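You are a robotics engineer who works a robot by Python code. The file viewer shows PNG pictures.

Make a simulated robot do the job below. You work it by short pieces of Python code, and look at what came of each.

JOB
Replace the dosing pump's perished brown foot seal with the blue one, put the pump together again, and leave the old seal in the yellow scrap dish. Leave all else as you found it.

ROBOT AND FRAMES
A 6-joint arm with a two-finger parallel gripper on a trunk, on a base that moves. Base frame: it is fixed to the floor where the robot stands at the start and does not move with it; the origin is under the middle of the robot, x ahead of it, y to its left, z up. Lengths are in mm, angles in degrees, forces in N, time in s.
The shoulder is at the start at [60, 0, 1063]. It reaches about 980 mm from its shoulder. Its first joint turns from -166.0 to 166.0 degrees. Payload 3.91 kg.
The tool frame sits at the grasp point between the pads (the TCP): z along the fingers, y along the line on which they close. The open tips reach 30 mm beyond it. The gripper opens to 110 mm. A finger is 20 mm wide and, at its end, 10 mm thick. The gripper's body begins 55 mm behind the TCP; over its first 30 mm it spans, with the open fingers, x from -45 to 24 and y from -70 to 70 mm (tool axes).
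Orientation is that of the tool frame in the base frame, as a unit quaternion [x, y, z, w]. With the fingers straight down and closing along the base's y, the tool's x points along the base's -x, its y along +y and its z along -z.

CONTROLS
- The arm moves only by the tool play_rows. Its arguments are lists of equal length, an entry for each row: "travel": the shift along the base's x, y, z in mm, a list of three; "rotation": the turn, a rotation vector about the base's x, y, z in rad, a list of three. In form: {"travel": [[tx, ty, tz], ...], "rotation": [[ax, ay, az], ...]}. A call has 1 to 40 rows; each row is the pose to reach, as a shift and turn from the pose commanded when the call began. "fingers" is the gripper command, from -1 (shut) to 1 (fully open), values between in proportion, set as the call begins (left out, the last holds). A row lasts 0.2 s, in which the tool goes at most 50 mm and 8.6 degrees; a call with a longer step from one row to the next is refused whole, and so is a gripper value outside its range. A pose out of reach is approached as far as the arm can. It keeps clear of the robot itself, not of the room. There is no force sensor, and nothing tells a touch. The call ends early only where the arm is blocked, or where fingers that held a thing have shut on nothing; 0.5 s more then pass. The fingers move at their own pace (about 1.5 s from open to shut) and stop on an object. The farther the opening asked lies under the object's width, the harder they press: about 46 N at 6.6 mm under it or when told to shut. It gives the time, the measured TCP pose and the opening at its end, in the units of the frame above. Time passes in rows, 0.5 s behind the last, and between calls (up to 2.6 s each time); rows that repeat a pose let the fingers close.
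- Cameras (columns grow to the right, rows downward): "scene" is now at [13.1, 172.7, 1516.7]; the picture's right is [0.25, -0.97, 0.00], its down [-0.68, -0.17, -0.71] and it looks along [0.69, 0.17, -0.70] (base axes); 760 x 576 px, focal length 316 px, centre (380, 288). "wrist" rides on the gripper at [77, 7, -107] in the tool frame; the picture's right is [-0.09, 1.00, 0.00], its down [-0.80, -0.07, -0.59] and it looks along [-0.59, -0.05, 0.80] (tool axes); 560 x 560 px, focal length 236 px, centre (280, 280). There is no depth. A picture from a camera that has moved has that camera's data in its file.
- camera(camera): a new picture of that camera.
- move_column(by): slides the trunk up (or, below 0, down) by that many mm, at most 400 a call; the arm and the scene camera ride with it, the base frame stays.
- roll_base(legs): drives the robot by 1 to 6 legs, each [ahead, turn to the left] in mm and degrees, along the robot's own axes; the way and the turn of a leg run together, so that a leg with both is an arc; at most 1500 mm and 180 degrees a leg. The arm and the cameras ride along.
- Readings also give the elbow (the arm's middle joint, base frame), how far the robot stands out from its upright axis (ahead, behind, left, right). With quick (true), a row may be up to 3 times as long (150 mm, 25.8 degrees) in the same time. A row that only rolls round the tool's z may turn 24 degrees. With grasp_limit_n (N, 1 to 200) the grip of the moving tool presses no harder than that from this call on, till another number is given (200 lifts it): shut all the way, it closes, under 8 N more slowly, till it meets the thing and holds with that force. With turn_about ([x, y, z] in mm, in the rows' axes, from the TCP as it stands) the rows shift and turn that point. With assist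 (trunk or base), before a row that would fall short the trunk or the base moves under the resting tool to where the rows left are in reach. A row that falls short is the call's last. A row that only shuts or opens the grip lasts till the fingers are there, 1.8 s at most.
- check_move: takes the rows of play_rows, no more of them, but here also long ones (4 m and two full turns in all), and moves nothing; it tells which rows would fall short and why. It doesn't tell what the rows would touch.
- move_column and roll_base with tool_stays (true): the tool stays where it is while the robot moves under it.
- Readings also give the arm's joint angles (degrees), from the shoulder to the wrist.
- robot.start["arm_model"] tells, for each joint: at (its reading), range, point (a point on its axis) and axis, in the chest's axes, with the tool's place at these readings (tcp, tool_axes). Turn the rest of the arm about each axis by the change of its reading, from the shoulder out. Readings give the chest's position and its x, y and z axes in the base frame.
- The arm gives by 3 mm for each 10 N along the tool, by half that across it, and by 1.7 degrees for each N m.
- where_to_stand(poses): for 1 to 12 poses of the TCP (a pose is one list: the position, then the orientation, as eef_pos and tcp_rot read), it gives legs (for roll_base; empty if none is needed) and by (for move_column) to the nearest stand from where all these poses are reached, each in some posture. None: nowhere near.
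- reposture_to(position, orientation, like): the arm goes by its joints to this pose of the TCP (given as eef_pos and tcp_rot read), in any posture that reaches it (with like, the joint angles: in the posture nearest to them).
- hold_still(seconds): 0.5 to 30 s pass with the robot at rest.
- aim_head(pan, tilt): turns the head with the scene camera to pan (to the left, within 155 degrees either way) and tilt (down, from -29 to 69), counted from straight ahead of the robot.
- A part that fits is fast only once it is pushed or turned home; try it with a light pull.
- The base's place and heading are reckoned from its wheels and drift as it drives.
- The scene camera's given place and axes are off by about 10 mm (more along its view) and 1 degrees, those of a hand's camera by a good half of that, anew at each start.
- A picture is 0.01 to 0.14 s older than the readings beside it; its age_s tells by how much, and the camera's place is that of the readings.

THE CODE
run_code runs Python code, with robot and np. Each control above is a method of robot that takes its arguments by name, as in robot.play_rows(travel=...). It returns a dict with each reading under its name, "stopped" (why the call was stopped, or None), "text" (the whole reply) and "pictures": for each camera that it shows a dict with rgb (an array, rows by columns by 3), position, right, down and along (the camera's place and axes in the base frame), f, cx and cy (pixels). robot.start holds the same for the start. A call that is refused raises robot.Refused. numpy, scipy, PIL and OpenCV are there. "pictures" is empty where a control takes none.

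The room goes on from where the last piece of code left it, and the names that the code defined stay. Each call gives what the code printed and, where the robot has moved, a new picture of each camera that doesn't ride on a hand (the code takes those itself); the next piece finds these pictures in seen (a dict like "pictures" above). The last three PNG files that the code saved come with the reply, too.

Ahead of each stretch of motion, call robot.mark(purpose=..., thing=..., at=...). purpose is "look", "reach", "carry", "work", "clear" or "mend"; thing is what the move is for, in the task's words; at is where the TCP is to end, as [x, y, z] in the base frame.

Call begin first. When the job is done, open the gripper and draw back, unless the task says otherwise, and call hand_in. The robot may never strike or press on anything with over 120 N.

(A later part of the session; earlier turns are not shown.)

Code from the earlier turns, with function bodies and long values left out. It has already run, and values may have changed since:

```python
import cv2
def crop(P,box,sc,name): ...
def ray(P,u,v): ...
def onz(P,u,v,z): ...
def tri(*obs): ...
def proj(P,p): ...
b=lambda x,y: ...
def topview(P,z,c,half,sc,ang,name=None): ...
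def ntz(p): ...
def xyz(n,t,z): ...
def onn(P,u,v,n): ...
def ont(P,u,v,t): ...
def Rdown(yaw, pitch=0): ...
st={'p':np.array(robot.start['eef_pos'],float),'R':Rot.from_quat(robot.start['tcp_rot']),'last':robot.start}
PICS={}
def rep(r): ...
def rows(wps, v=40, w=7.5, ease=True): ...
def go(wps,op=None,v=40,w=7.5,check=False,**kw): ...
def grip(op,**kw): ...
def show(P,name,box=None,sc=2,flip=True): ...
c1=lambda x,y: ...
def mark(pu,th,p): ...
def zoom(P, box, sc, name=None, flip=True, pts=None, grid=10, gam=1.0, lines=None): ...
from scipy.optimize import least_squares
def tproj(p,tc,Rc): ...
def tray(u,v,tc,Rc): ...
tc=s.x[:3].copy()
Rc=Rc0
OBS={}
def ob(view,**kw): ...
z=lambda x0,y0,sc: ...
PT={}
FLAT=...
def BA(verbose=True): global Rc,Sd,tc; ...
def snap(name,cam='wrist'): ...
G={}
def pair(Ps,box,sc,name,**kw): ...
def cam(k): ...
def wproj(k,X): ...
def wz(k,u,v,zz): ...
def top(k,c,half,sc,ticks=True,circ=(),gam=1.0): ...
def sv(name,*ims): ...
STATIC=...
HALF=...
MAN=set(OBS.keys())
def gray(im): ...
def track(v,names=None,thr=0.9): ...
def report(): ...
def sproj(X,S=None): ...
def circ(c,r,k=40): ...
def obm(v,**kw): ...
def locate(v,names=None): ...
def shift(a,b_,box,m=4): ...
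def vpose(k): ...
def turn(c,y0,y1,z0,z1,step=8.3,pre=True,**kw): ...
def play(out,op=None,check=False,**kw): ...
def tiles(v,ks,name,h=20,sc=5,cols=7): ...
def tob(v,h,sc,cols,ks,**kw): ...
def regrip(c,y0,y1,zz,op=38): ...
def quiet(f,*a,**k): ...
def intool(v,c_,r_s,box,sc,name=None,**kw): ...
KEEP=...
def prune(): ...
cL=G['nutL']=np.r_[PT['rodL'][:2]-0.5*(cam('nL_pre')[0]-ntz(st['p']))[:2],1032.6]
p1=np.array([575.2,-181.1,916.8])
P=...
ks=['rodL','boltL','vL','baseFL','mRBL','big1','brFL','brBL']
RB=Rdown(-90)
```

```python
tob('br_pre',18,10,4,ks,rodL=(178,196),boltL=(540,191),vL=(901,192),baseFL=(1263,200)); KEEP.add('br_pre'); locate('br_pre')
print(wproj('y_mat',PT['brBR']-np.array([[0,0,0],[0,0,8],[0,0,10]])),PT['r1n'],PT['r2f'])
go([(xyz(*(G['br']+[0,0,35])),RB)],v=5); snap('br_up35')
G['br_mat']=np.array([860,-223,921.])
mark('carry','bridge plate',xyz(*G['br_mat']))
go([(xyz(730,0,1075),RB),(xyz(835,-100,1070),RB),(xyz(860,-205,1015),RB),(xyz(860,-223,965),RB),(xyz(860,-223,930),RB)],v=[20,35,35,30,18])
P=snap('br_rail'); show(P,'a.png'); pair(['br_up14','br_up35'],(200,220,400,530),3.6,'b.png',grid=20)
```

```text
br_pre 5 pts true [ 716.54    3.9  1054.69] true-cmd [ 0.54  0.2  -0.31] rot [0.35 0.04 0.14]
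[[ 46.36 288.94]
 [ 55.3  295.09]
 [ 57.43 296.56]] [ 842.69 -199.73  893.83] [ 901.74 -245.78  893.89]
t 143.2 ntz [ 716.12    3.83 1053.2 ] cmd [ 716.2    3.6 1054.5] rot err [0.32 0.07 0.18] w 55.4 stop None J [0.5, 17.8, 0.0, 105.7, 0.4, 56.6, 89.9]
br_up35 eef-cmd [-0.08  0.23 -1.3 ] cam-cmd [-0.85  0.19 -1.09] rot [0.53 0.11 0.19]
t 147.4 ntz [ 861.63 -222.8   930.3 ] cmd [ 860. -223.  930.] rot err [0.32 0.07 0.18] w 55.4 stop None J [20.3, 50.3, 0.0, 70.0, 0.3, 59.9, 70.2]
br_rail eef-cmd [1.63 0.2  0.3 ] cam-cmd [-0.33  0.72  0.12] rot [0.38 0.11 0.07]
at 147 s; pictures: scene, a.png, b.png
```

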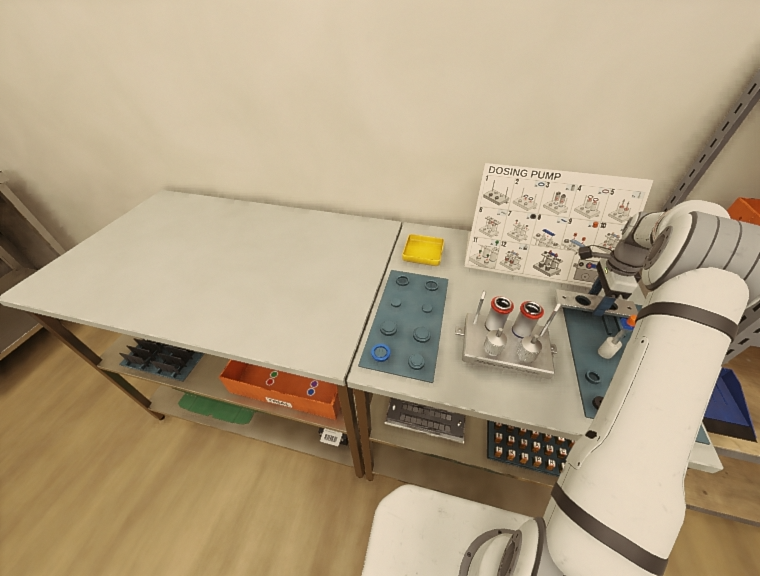

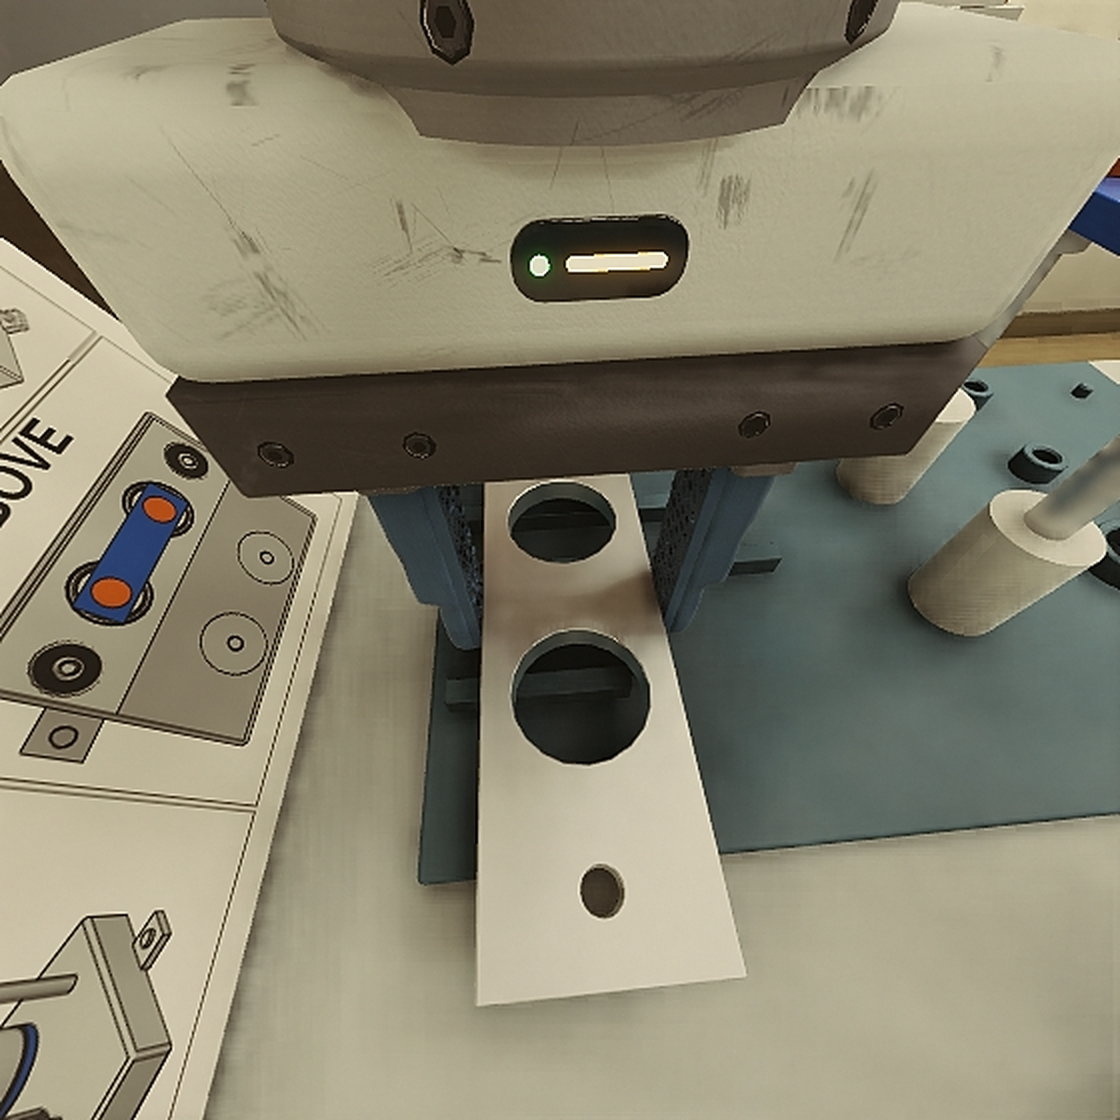

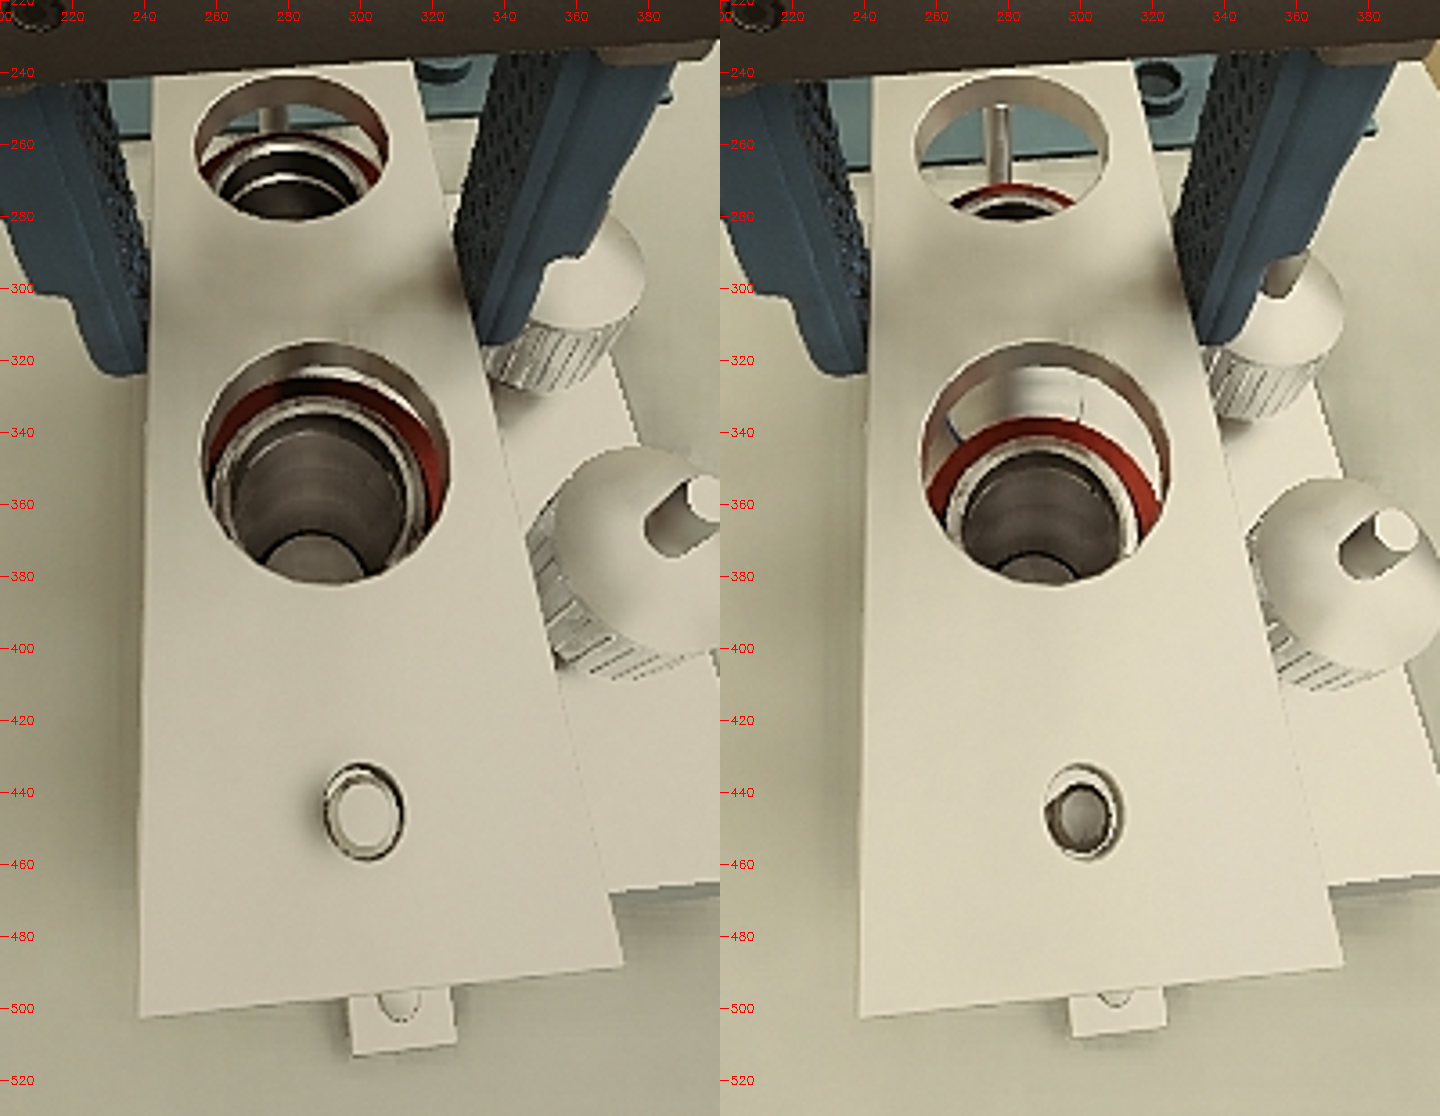

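```python
G['br_mat']=np.array([860,-223,922.0])
go([(xyz(*G['br_mat']),RB)],v=2.7); snap('br_set'); print(vpose('br_set')[0],shift('br_rail','br_set',(285,428,316,462)))
mark('clear','bridge plate',xyz(860,-223,975))
grip(70); snap('br_rel'); print(shift('br_rail','br_rel',(285,428,316,462)))
mark('reach','left barrel',xyz(716,35.6,1045))
go([(xyz(860,-223,965),RB),(xyz(850,-190,1040),RB),(xyz(810,-50,1075),RB),(xyz(730,28,1070),RB),(xyz(716.2,35.6,1042),RB)],v=[22,35,40,35,18])
P=snap('ba_pre'); locate('ba_pre'); show(P,'a.png'); sv('b.png',top('ba_pre',[716,4,991],(45,105),7))
Sx=snap('S_ba','scene'); zoom(Sx,(450,250,580,380),8,'c.png',flip=False)
```

```text
t 148.4 ntz [ 861.19 -223.03  924.5 ] cmd [ 860. -223.  922.] rot err [0.32 0.07 0.18] w 55.4 stop None J [20.3, 50.6, 0.0, 70.4, 0.3, 59.1, 70.2]
br_set eef-cmd [ 1.19 -0.03  2.5 ] cam-cmd [-1.31  0.44  1.6 ] rot [0.31 0.02 0.26]
[ 859.57 -222.72  923.92] (0.0, 0.0, 1.0)
t 149.1 ntz [ 860.76 -221.61  922.7 ] cmd [ 860. -223.  922.] rot err [0.32 0.07 0.18] w 70.6 stop None J [20.3, 50.8, 0.0, 70.4, 0.4, 59.0, 70.2]
br_rel eef-cmd [0.76 1.39 0.7 ] cam-cmd [0.03 0.56 1.7 ] rot [ 0.23 -0.05  0.16]
(0.625, -0.125, 0.99)
t 153.1 ntz [ 714.83   36.18 1043.  ] cmd [ 716.2   35.6 1042. ] rot err [ 0.29 -0.18  0.18] w 70.6 stop None J [-3.3, 18.6, 0.0, 106.6, 0.2, 54.6, 93.9]
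ba_pre eef-cmd [-1.37  0.58  1.  ] cam-cmd [-0.81 -1.3   1.02] rot [ 0.2  -0.18  0.22]
ba_pre too few ['baseFL']
at 153 s; pictures: scene, a.png, b.png, c.png
```

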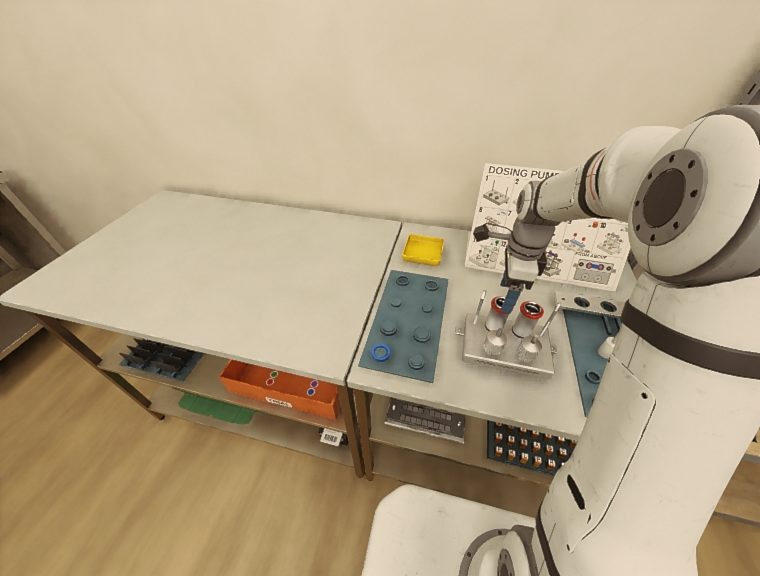

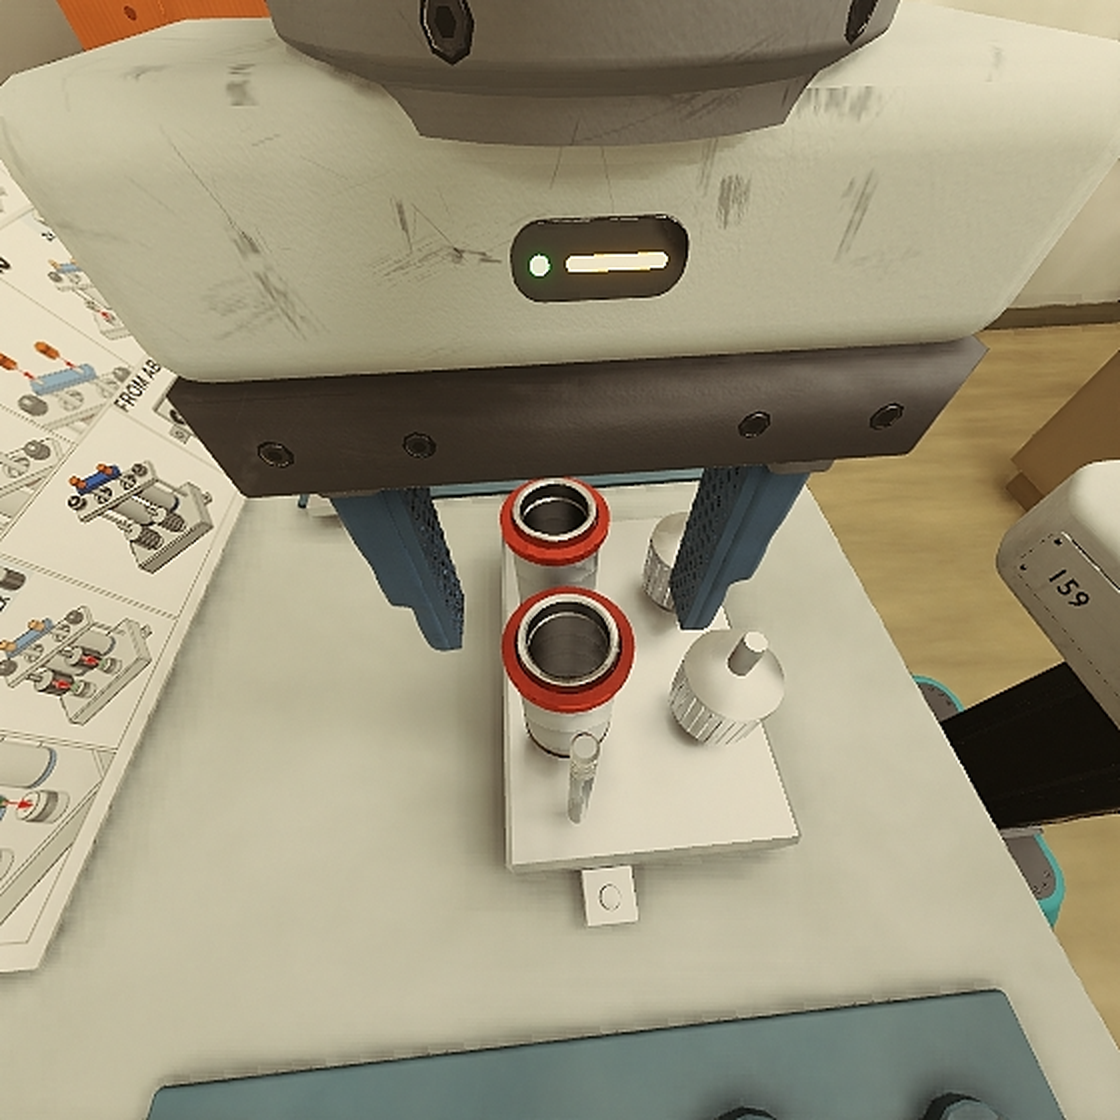

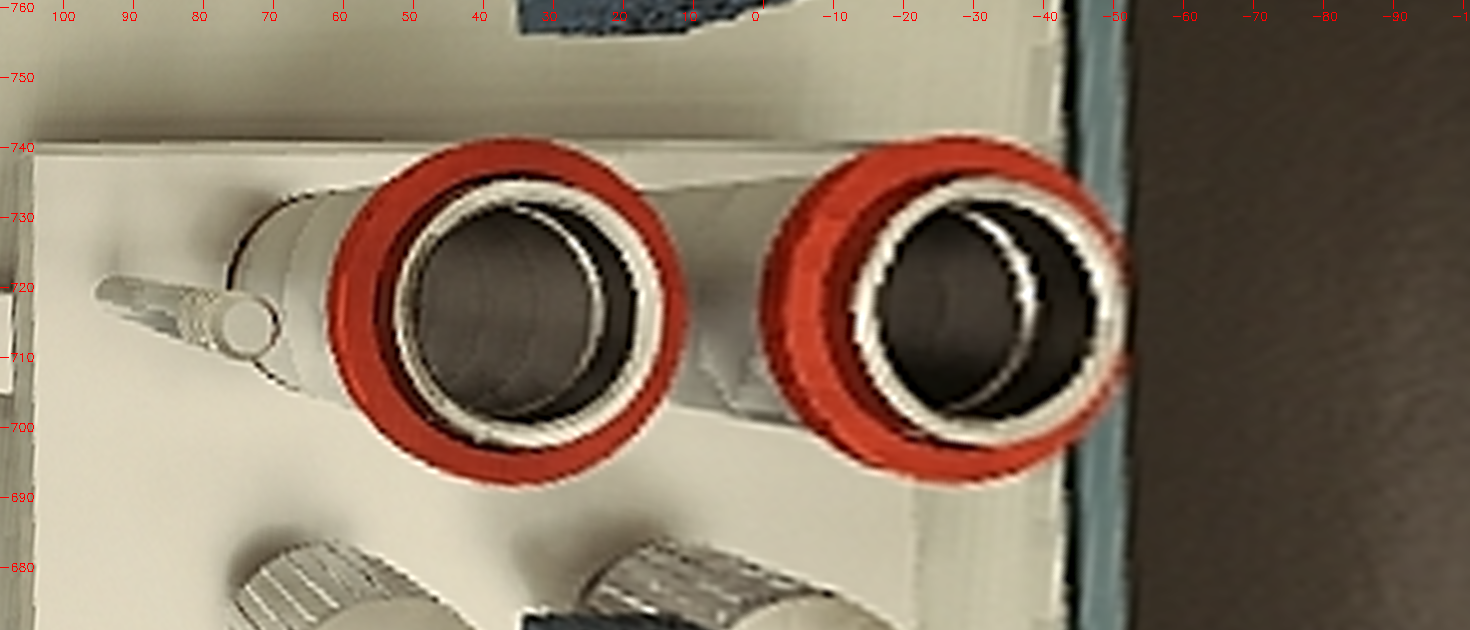

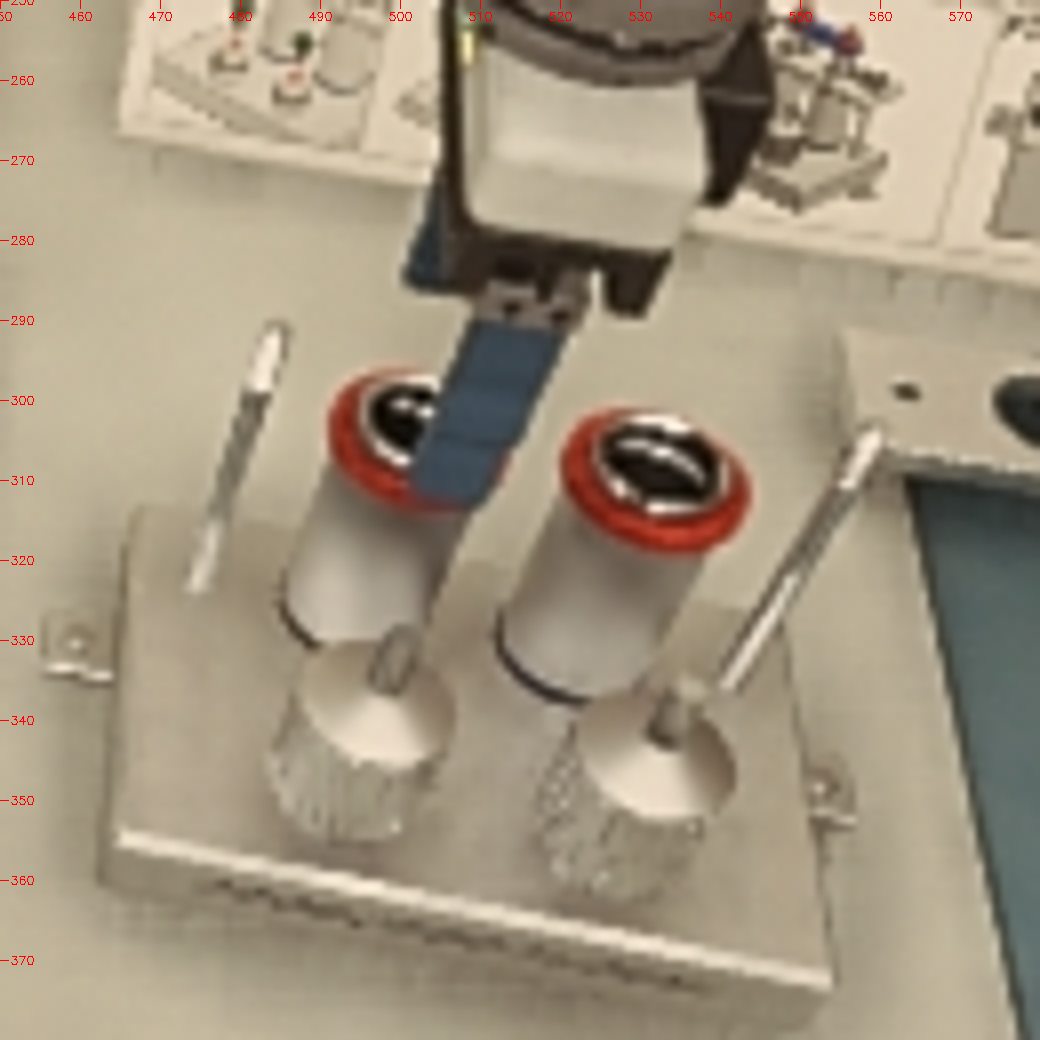

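```python
for k in ['brFL','brFR']: STATIC.remove(k)
PT['mLFR']=wz('ba_pre',500.5,495,883.5); PT['blue']=wz('nL_pre',462.5,305.3,897); PT['fsR']=wz('nL_pre',394.5,293,896)
ks=['rodL','boltL','vL','baseFL','mLBR','mLFR']; tiles('ba_pre',ks,'a.png',h=15,sc=8,cols=6)
ks2=['discL','tsL','blue','fsR','mLFR','rodR']; tiles('nL_pre',ks2,'b.png',h=32,sc=8,cols=3)
sv('c.png',top('h2',PT['tsR'],32,8),top('h2',PT['blue'],32,8),top('nL_g1360',PT['blue'],32,8)); print(PT['tsR'],PT['blue'],PT['fsR'])
```

```text
[662.98 203.57 896.07] [580.72 288.69 897.  ] [582.53 203.36 896.  ]
at 153 s; pictures: a.png, b.png, c.png
```

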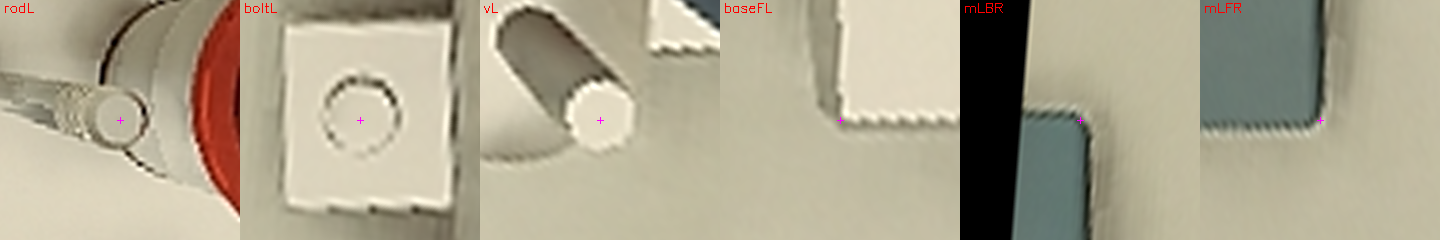

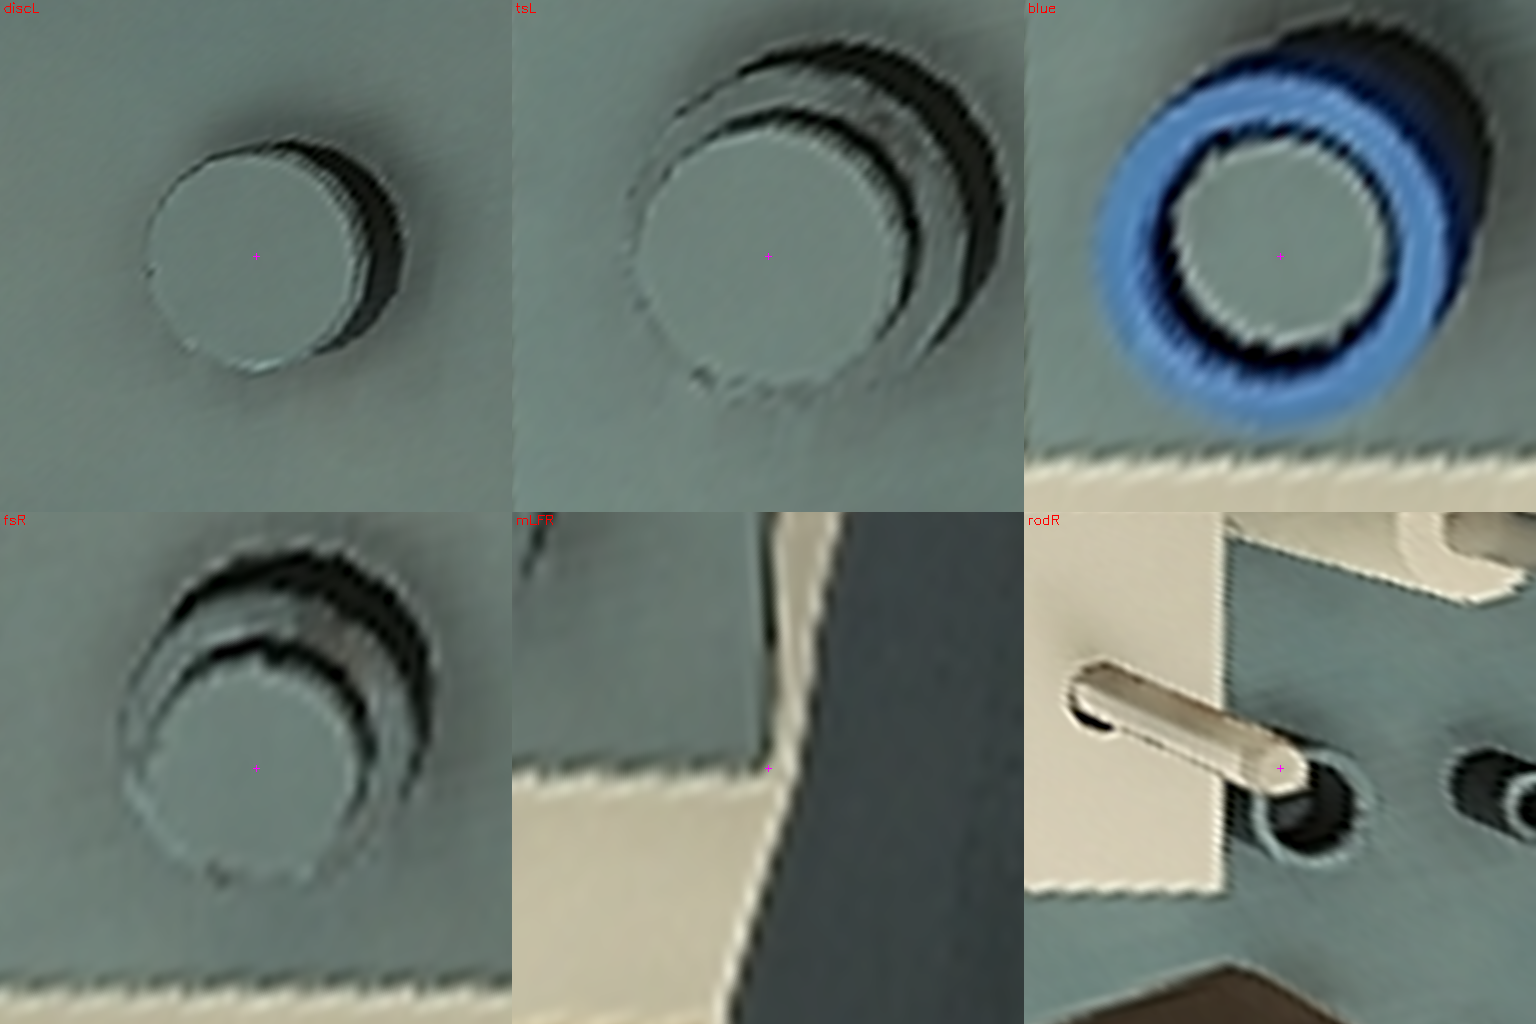

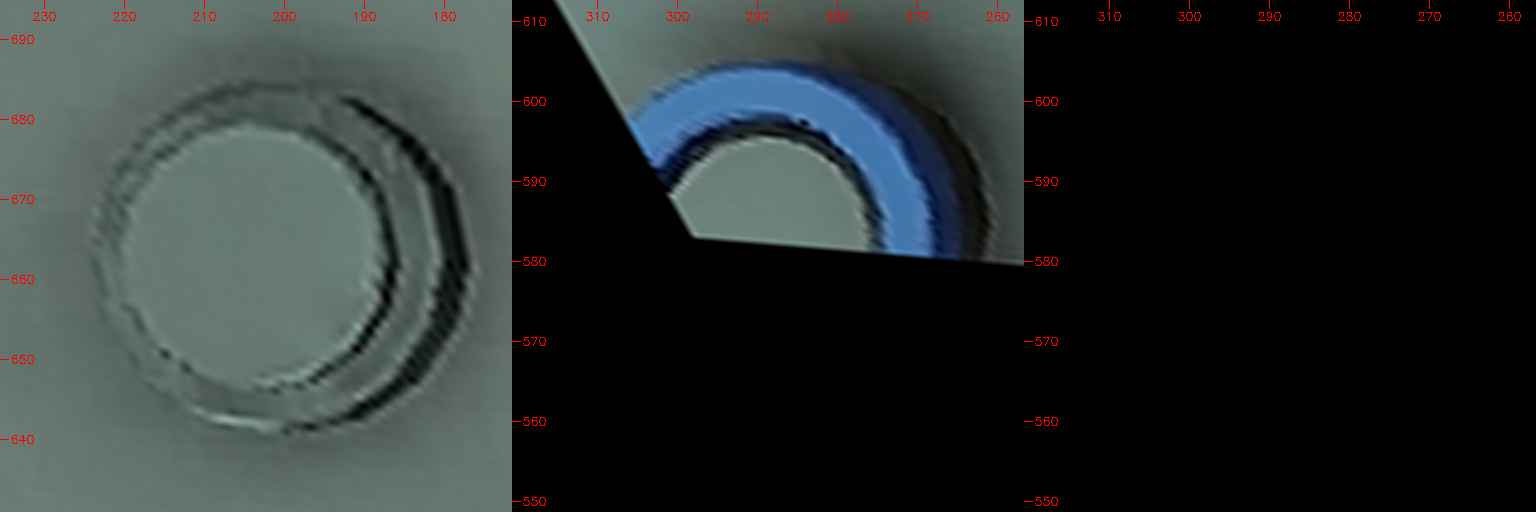

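```python
tob('ba_pre',15,8,6,ks,rodL=(121,118),boltL=(361,116),vL=(600,116),baseFL=(842,120),mLBR=(1084,116),mLFR=(1319,124))
tob('nL_pre',32,8,3,ks2,discL=(252,260),tsL=(769,258),fsR=(253,771),mLFR=(769,769),rodR=(1280,767),blue=(1272,250))
KEEP.add('ba_pre'); STATIC+=['mLFR','fsR']; HALF['fsR']=20
OBS.pop(('nL_pre','blue')); MAN.discard(('nL_pre','blue')); FLAT.append(['tsL','tsR','fsR']); FLAT.append(['boltL','boltR']); FLAT.append(['vL','vR'])
prune(); quiet(BA,False); print(tc,{k:PT[k] for k in ['rodL','rodR','tsR','discR','fsR','mLFR','baseFL']},cam('ba_pre')[0]-ntz(st['p']))
G['red']=np.array([716.3,35.6,1013.0])
mark('reach','red top seal',xyz(*G['red']))
go([(xyz(*G['red']),RB)],v=11,op=66); snap('red_open'); locate('red_open')
grip(0,grasp_limit_n=15); snap('red_grip'); locate('red_grip')
if 45<st['last']['width']<52:
    mark('carry','red top seal',xyz(PT['tsR'][0],PT['tsR'][1],919))
    go([(xyz(*(G['red']+[0,0,16])),RB)],v=4); snap('red_up'); locate('red_up')
    pair(['red_open','red_grip','red_up'],(220,240,350,400),4,'a.png',grid=20)
```

```text
[  79.47    8.94 -109.22] {'rodL': array([ 715.9 ,   81.51, 1022.74]), 'rodR': array([ 716.39,  -74.01, 1022.65]), 'tsR': array([662.96, 203.5 , 896.28]), 'discR': array([753.  , 204.16, 891.37]), 'fsR': array([582.36, 203.68, 896.3 ]), 'mLFR': array([543.79, 158.74, 883.14]), 'baseFL': array([618.79,  98.64, 909.57])} [-0.9  -0.25  0.54]
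t 154.2 ntz [ 715.29   35.3  1013.1 ] cmd [ 716.3   35.6 1013. ] rot err [ 0.29 -0.18  0.18] w 66.5 stop None J [-3.4, 20.8, 0.0, 108.6, 0.2, 50.5, 93.9]
red_open eef-cmd [-1.01 -0.3   0.1 ] cam-cmd [-2.91 -0.04  0.45] rot [ 0.11 -0.19  0.11]
red_open 3 pts true [ 715.     35.62 1013.1 ] true-cmd [-1.3   0.02  0.1 ] rot [ 0.12 -0.18  0.12]
t 156.3 ntz [ 715.34   35.17 1013.1 ] cmd [ 716.3   35.6 1013. ] rot err [ 0.29 -0.18  0.18] w 49.2 stop None J [-3.3, 20.8, 0.0, 108.5, 0.2, 50.5, 93.9]
red_grip eef-cmd [-0.96 -0.43  0.1 ] cam-cmd [-2.82 -0.14  0.37] rot [ 0.1  -0.15  0.1 ]
red_grip 3 pts true [ 714.89   35.4  1013.15] true-cmd [-1.41 -0.2   0.15] rot [ 0.11 -0.14  0.1 ]
t 157.4 ntz [ 716.7   34.3 1029.1] cmd [ 716.3   35.6 1029. ] rot err [ 0.29 -0.18  0.18] w 49.2 stop None J [-3.4, 19.8, 0.0, 107.3, 0.2, 52.8, 93.9]
red_up eef-cmd [ 0.4 -1.3  0.1] cam-cmd [-2.25 -0.45 -0.4 ] rot [ 0.15 -0.15  0.25]
red_up 3 pts true [ 716.13   35.73 1028.94] true-cmd [-0.17  0.13 -0.06] rot [ 0.17 -0.16  0.23]
at 157 s; pictures: scene, a.png
```

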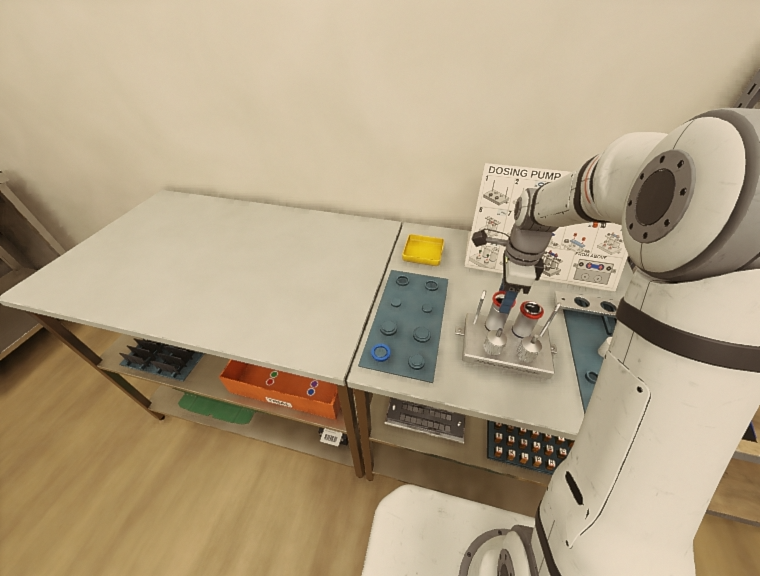

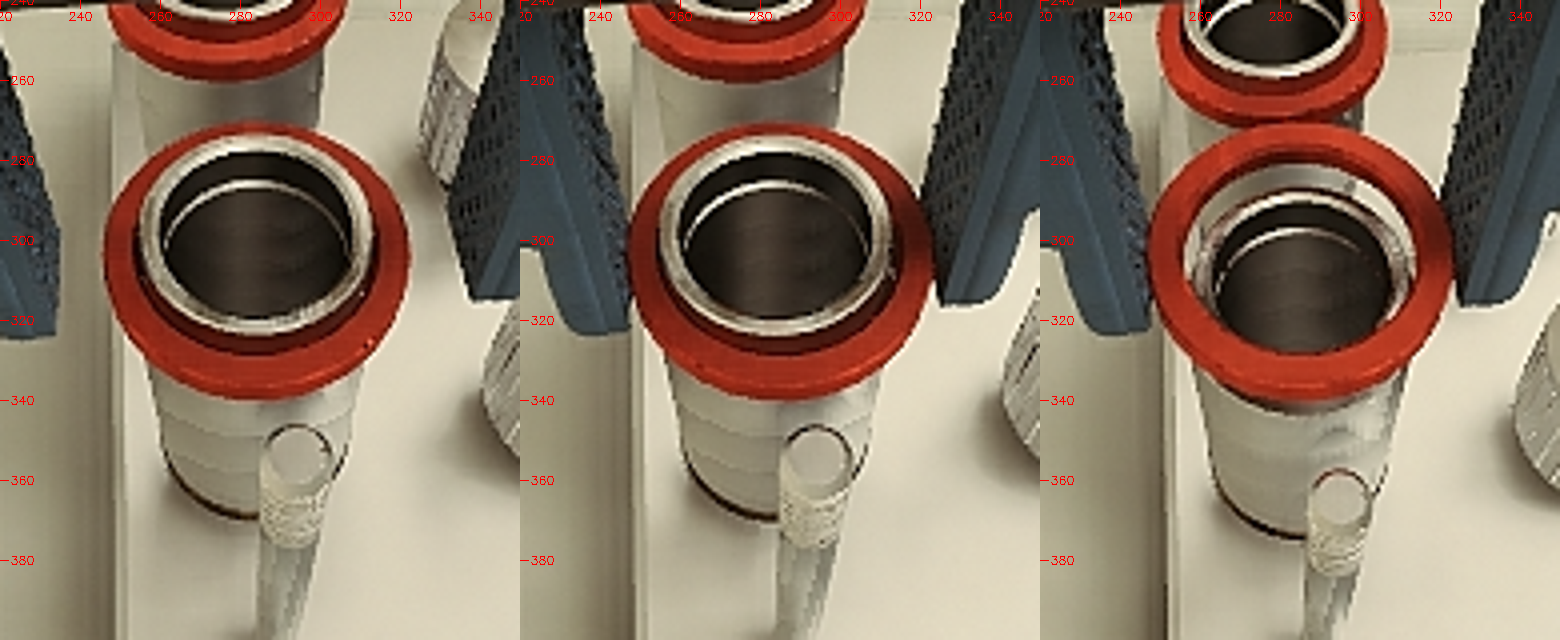

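```python
go([(xyz(714,40,1066),RB),(xyz(675,165,1060),RB),(xyz(663.5,203.5,990),RB),(xyz(663.5,203.5,933),RB)],v=[20,35,35,22])
P=snap('red_ts'); locate('red_ts')
def fitcirc(v,c,r,zz,tool=False,ang=None,w=2.0,sign=0,ch=None,fixr=False):
    # edge fit of a circle in the plane z=zz (world ntz, or tool frame)
    im=PICS[v]['rgb'][::-1,::-1].astype(np.float32); im=ch(im) if ch else im.mean(2); im=np.ascontiguousarray(im,np.float32)
    a=np.radians(np.arange(0,360,4) if ang is None else np.asarray(ang)); c=np.array(c[:2],float)
    for it in range(2):
        rr=r+np.arange(-w,w+.01,0.1)
        X=np.stack([c[0]+np.cos(a)[:,None]*rr,c[1]+np.sin(a)[:,None]*rr,np.full((len(a),len(rr)),zz)],-1)
        uv=(tproj(X.reshape(-1,3),tc,Rc).reshape(len(a),-1,2) if tool else wproj(v,X)).astype(np.float32)
        s_=cv2.remap(im,uv[...,0]-.5,uv[...,1]-.5,cv2.INTER_CUBIC); g=np.gradient(cv2.GaussianBlur(s_,(11,1),2.5),axis=1); g=g*sign if sign else np.abs(g)
        j=g.argmax(1); pts=X[np.arange(len(a)),j,:2]
        s=least_squares(lambda x:np.r_[np.linalg.norm(pts-x[:2],axis=1)-(r if fixr else x[2]),1e-3*(x[2]-r)],[*c,r],loss='cauchy',f_scale=0.2); c=s.x[:2]; r=s.x[2]
    return np.r_[s.x,np.median(np.abs(s.fun))]
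red=lambda im:im[...,0]-im[...,1]
print('red in tool',fitcirc('red_ts',(0,0),25,22.2,True,range(110,251,3),ch=red,sign=-1),fitcirc('red_ts',(0,0),19,22.2,True,range(-70,71,3),ch=red,sign=1))
show(P,'a.png'); sv('b.png',top('red_ts',PT['tsR'],35,9,circ=[(*PT['tsR'][:2],17)]),intool('red_ts',(0,0),[(25,22.2),(19,22.2),(25,27.2)],(240,260,330,350),7))
```

```text
t 160.7 ntz [663.91 204.82 932.3 ] cmd [663.5 203.5 933. ] rot err [ 0.29 -0.18  0.18] w 49.2 stop None J [-24.4, 27.2, 0.0, 113.5, 0.2, 39.0, 115.0]
red_ts eef-cmd [ 0.41  1.32 -0.7 ] cam-cmd [-1.17  0.36 -0.26] rot [ 0.19 -0.19  0.09]
red_ts too few []
red in tool [ 0.09  0.13 24.84  0.12] [ 0.71  0.   18.93  0.08]
at 161 s; pictures: scene, a.png, b.png
```

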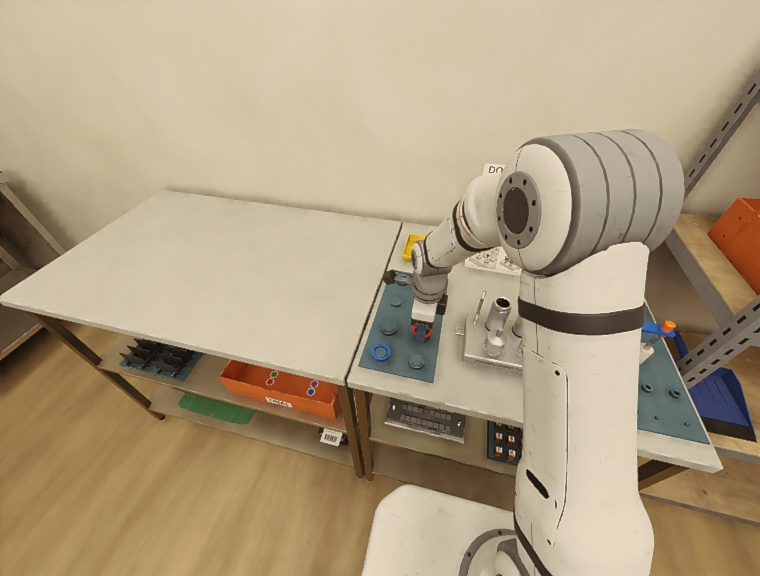

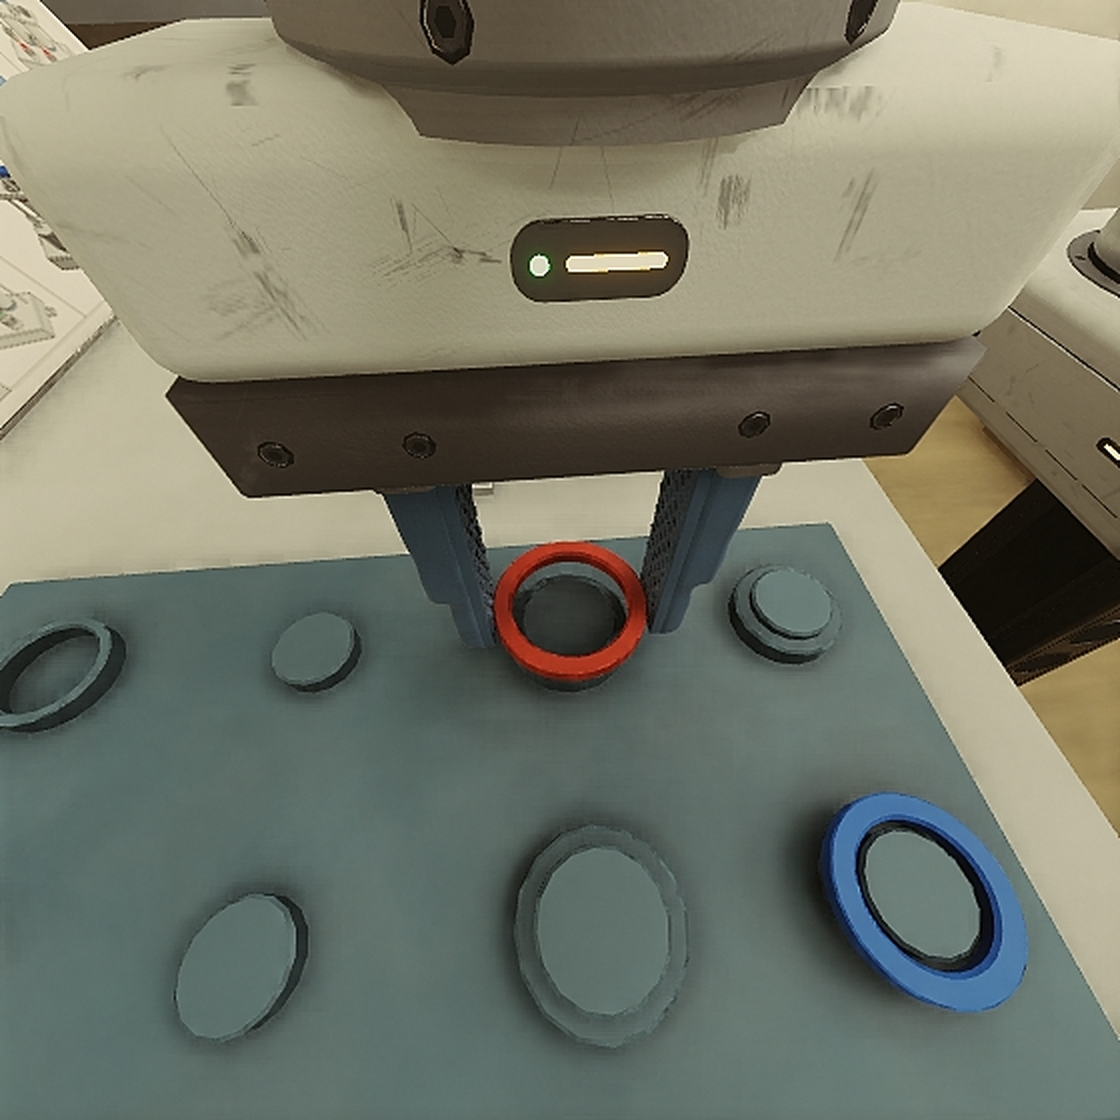

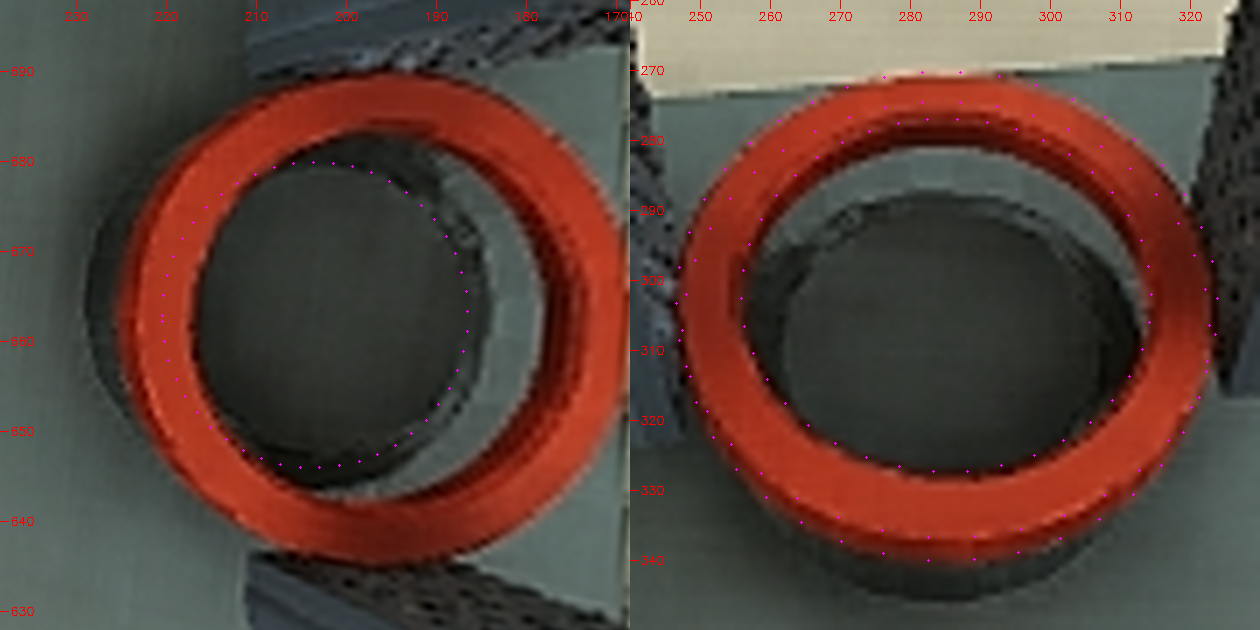

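```python
ks=['discL','tsL','blue','discR','fsR','mLFR']; tiles('red_ts',ks,'c.png',h=28,sc=9,cols=3)
G['red_mat']=np.array([663.3,203.1,919.0])
go([(xyz(*G['red_mat']),RB)],v=3.5); snap('red_set'); print(vpose('red_set')[0],shift('red_ts','red_set',(262,322,308,340)))
mark('clear','red top seal',xyz(663.3,203.1,960))
grip(62); snap('red_rel'); print(shift('red_ts','red_rel',(262,322,308,340)))
mark('reach','left barrel',xyz(716.4,35.6,1035))
go([(xyz(663.3,203.1,985),RB),(xyz(675,165,1060),RB),(xyz(712,48,1066),RB),(xyz(716.6,35.6,1032),RB)],v=[28,35,35,18])
P=snap('ba_pre2'); locate('ba_pre2'); pair(['red_set','red_rel'],(230,255,340,365),6,'a.png')
print(fitcirc('ba_pre2',(716,35.5),15.5,995,sign=1),fitcirc('ba_pre2',(716,-28.5),15.5,995,sign=1))
zoom(P,(220,230,410,430),5.5,'b.png')
```

```text
t 162.0 ntz [663.94 203.7  921.7 ] cmd [663.3 203.1 919. ] rot err [ 0.29 -0.18  0.18] w 49.2 stop None J [-24.3, 28.5, 0.0, 113.9, 0.2, 37.4, 114.8]
red_set eef-cmd [0.64 0.6  2.7 ] cam-cmd [-2.15  0.84  0.93] rot [ 0.27 -0.08  0.14]
[662.13 203.86 920.55] (-0.25, 0.0, 0.88)
t 162.8 ntz [664.23 204.56 918.1 ] cmd [663.3 203.1 919. ] rot err [ 0.29 -0.18  0.18] w 62.4 stop None J [-24.3, 28.8, 0.0, 114.0, 0.2, 37.0, 114.8]
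red_rel eef-cmd [ 0.93  1.46 -0.9 ] cam-cmd [-1.24 -0.57 -1.35] rot [ 0.2  -0.03  0.11]
(-0.625, -2.25, 0.87)
t 166.1 ntz [ 717.28   36.68 1031.7 ] cmd [ 716.6   35.6 1032. ] rot err [ 0.29 -0.18  0.18] w 62.4 stop None J [-3.4, 19.6, 0.0, 107.0, 0.2, 53.4, 93.9]
ba_pre2 eef-cmd [ 0.68  1.08 -0.3 ] cam-cmd [-1.08  0.67 -0.18] rot [ 0.22 -0.01  0.12]
ba_pre2 3 pts true [ 716.71   35.69 1032.02] true-cmd [0.11 0.09 0.02] rot [ 0.22 -0.03  0.11]
[715.98  36.15  15.7    0.14] [716.   -27.96  15.39   0.28]
at 166 s; pictures: scene, c.png, a.png, b.png
```

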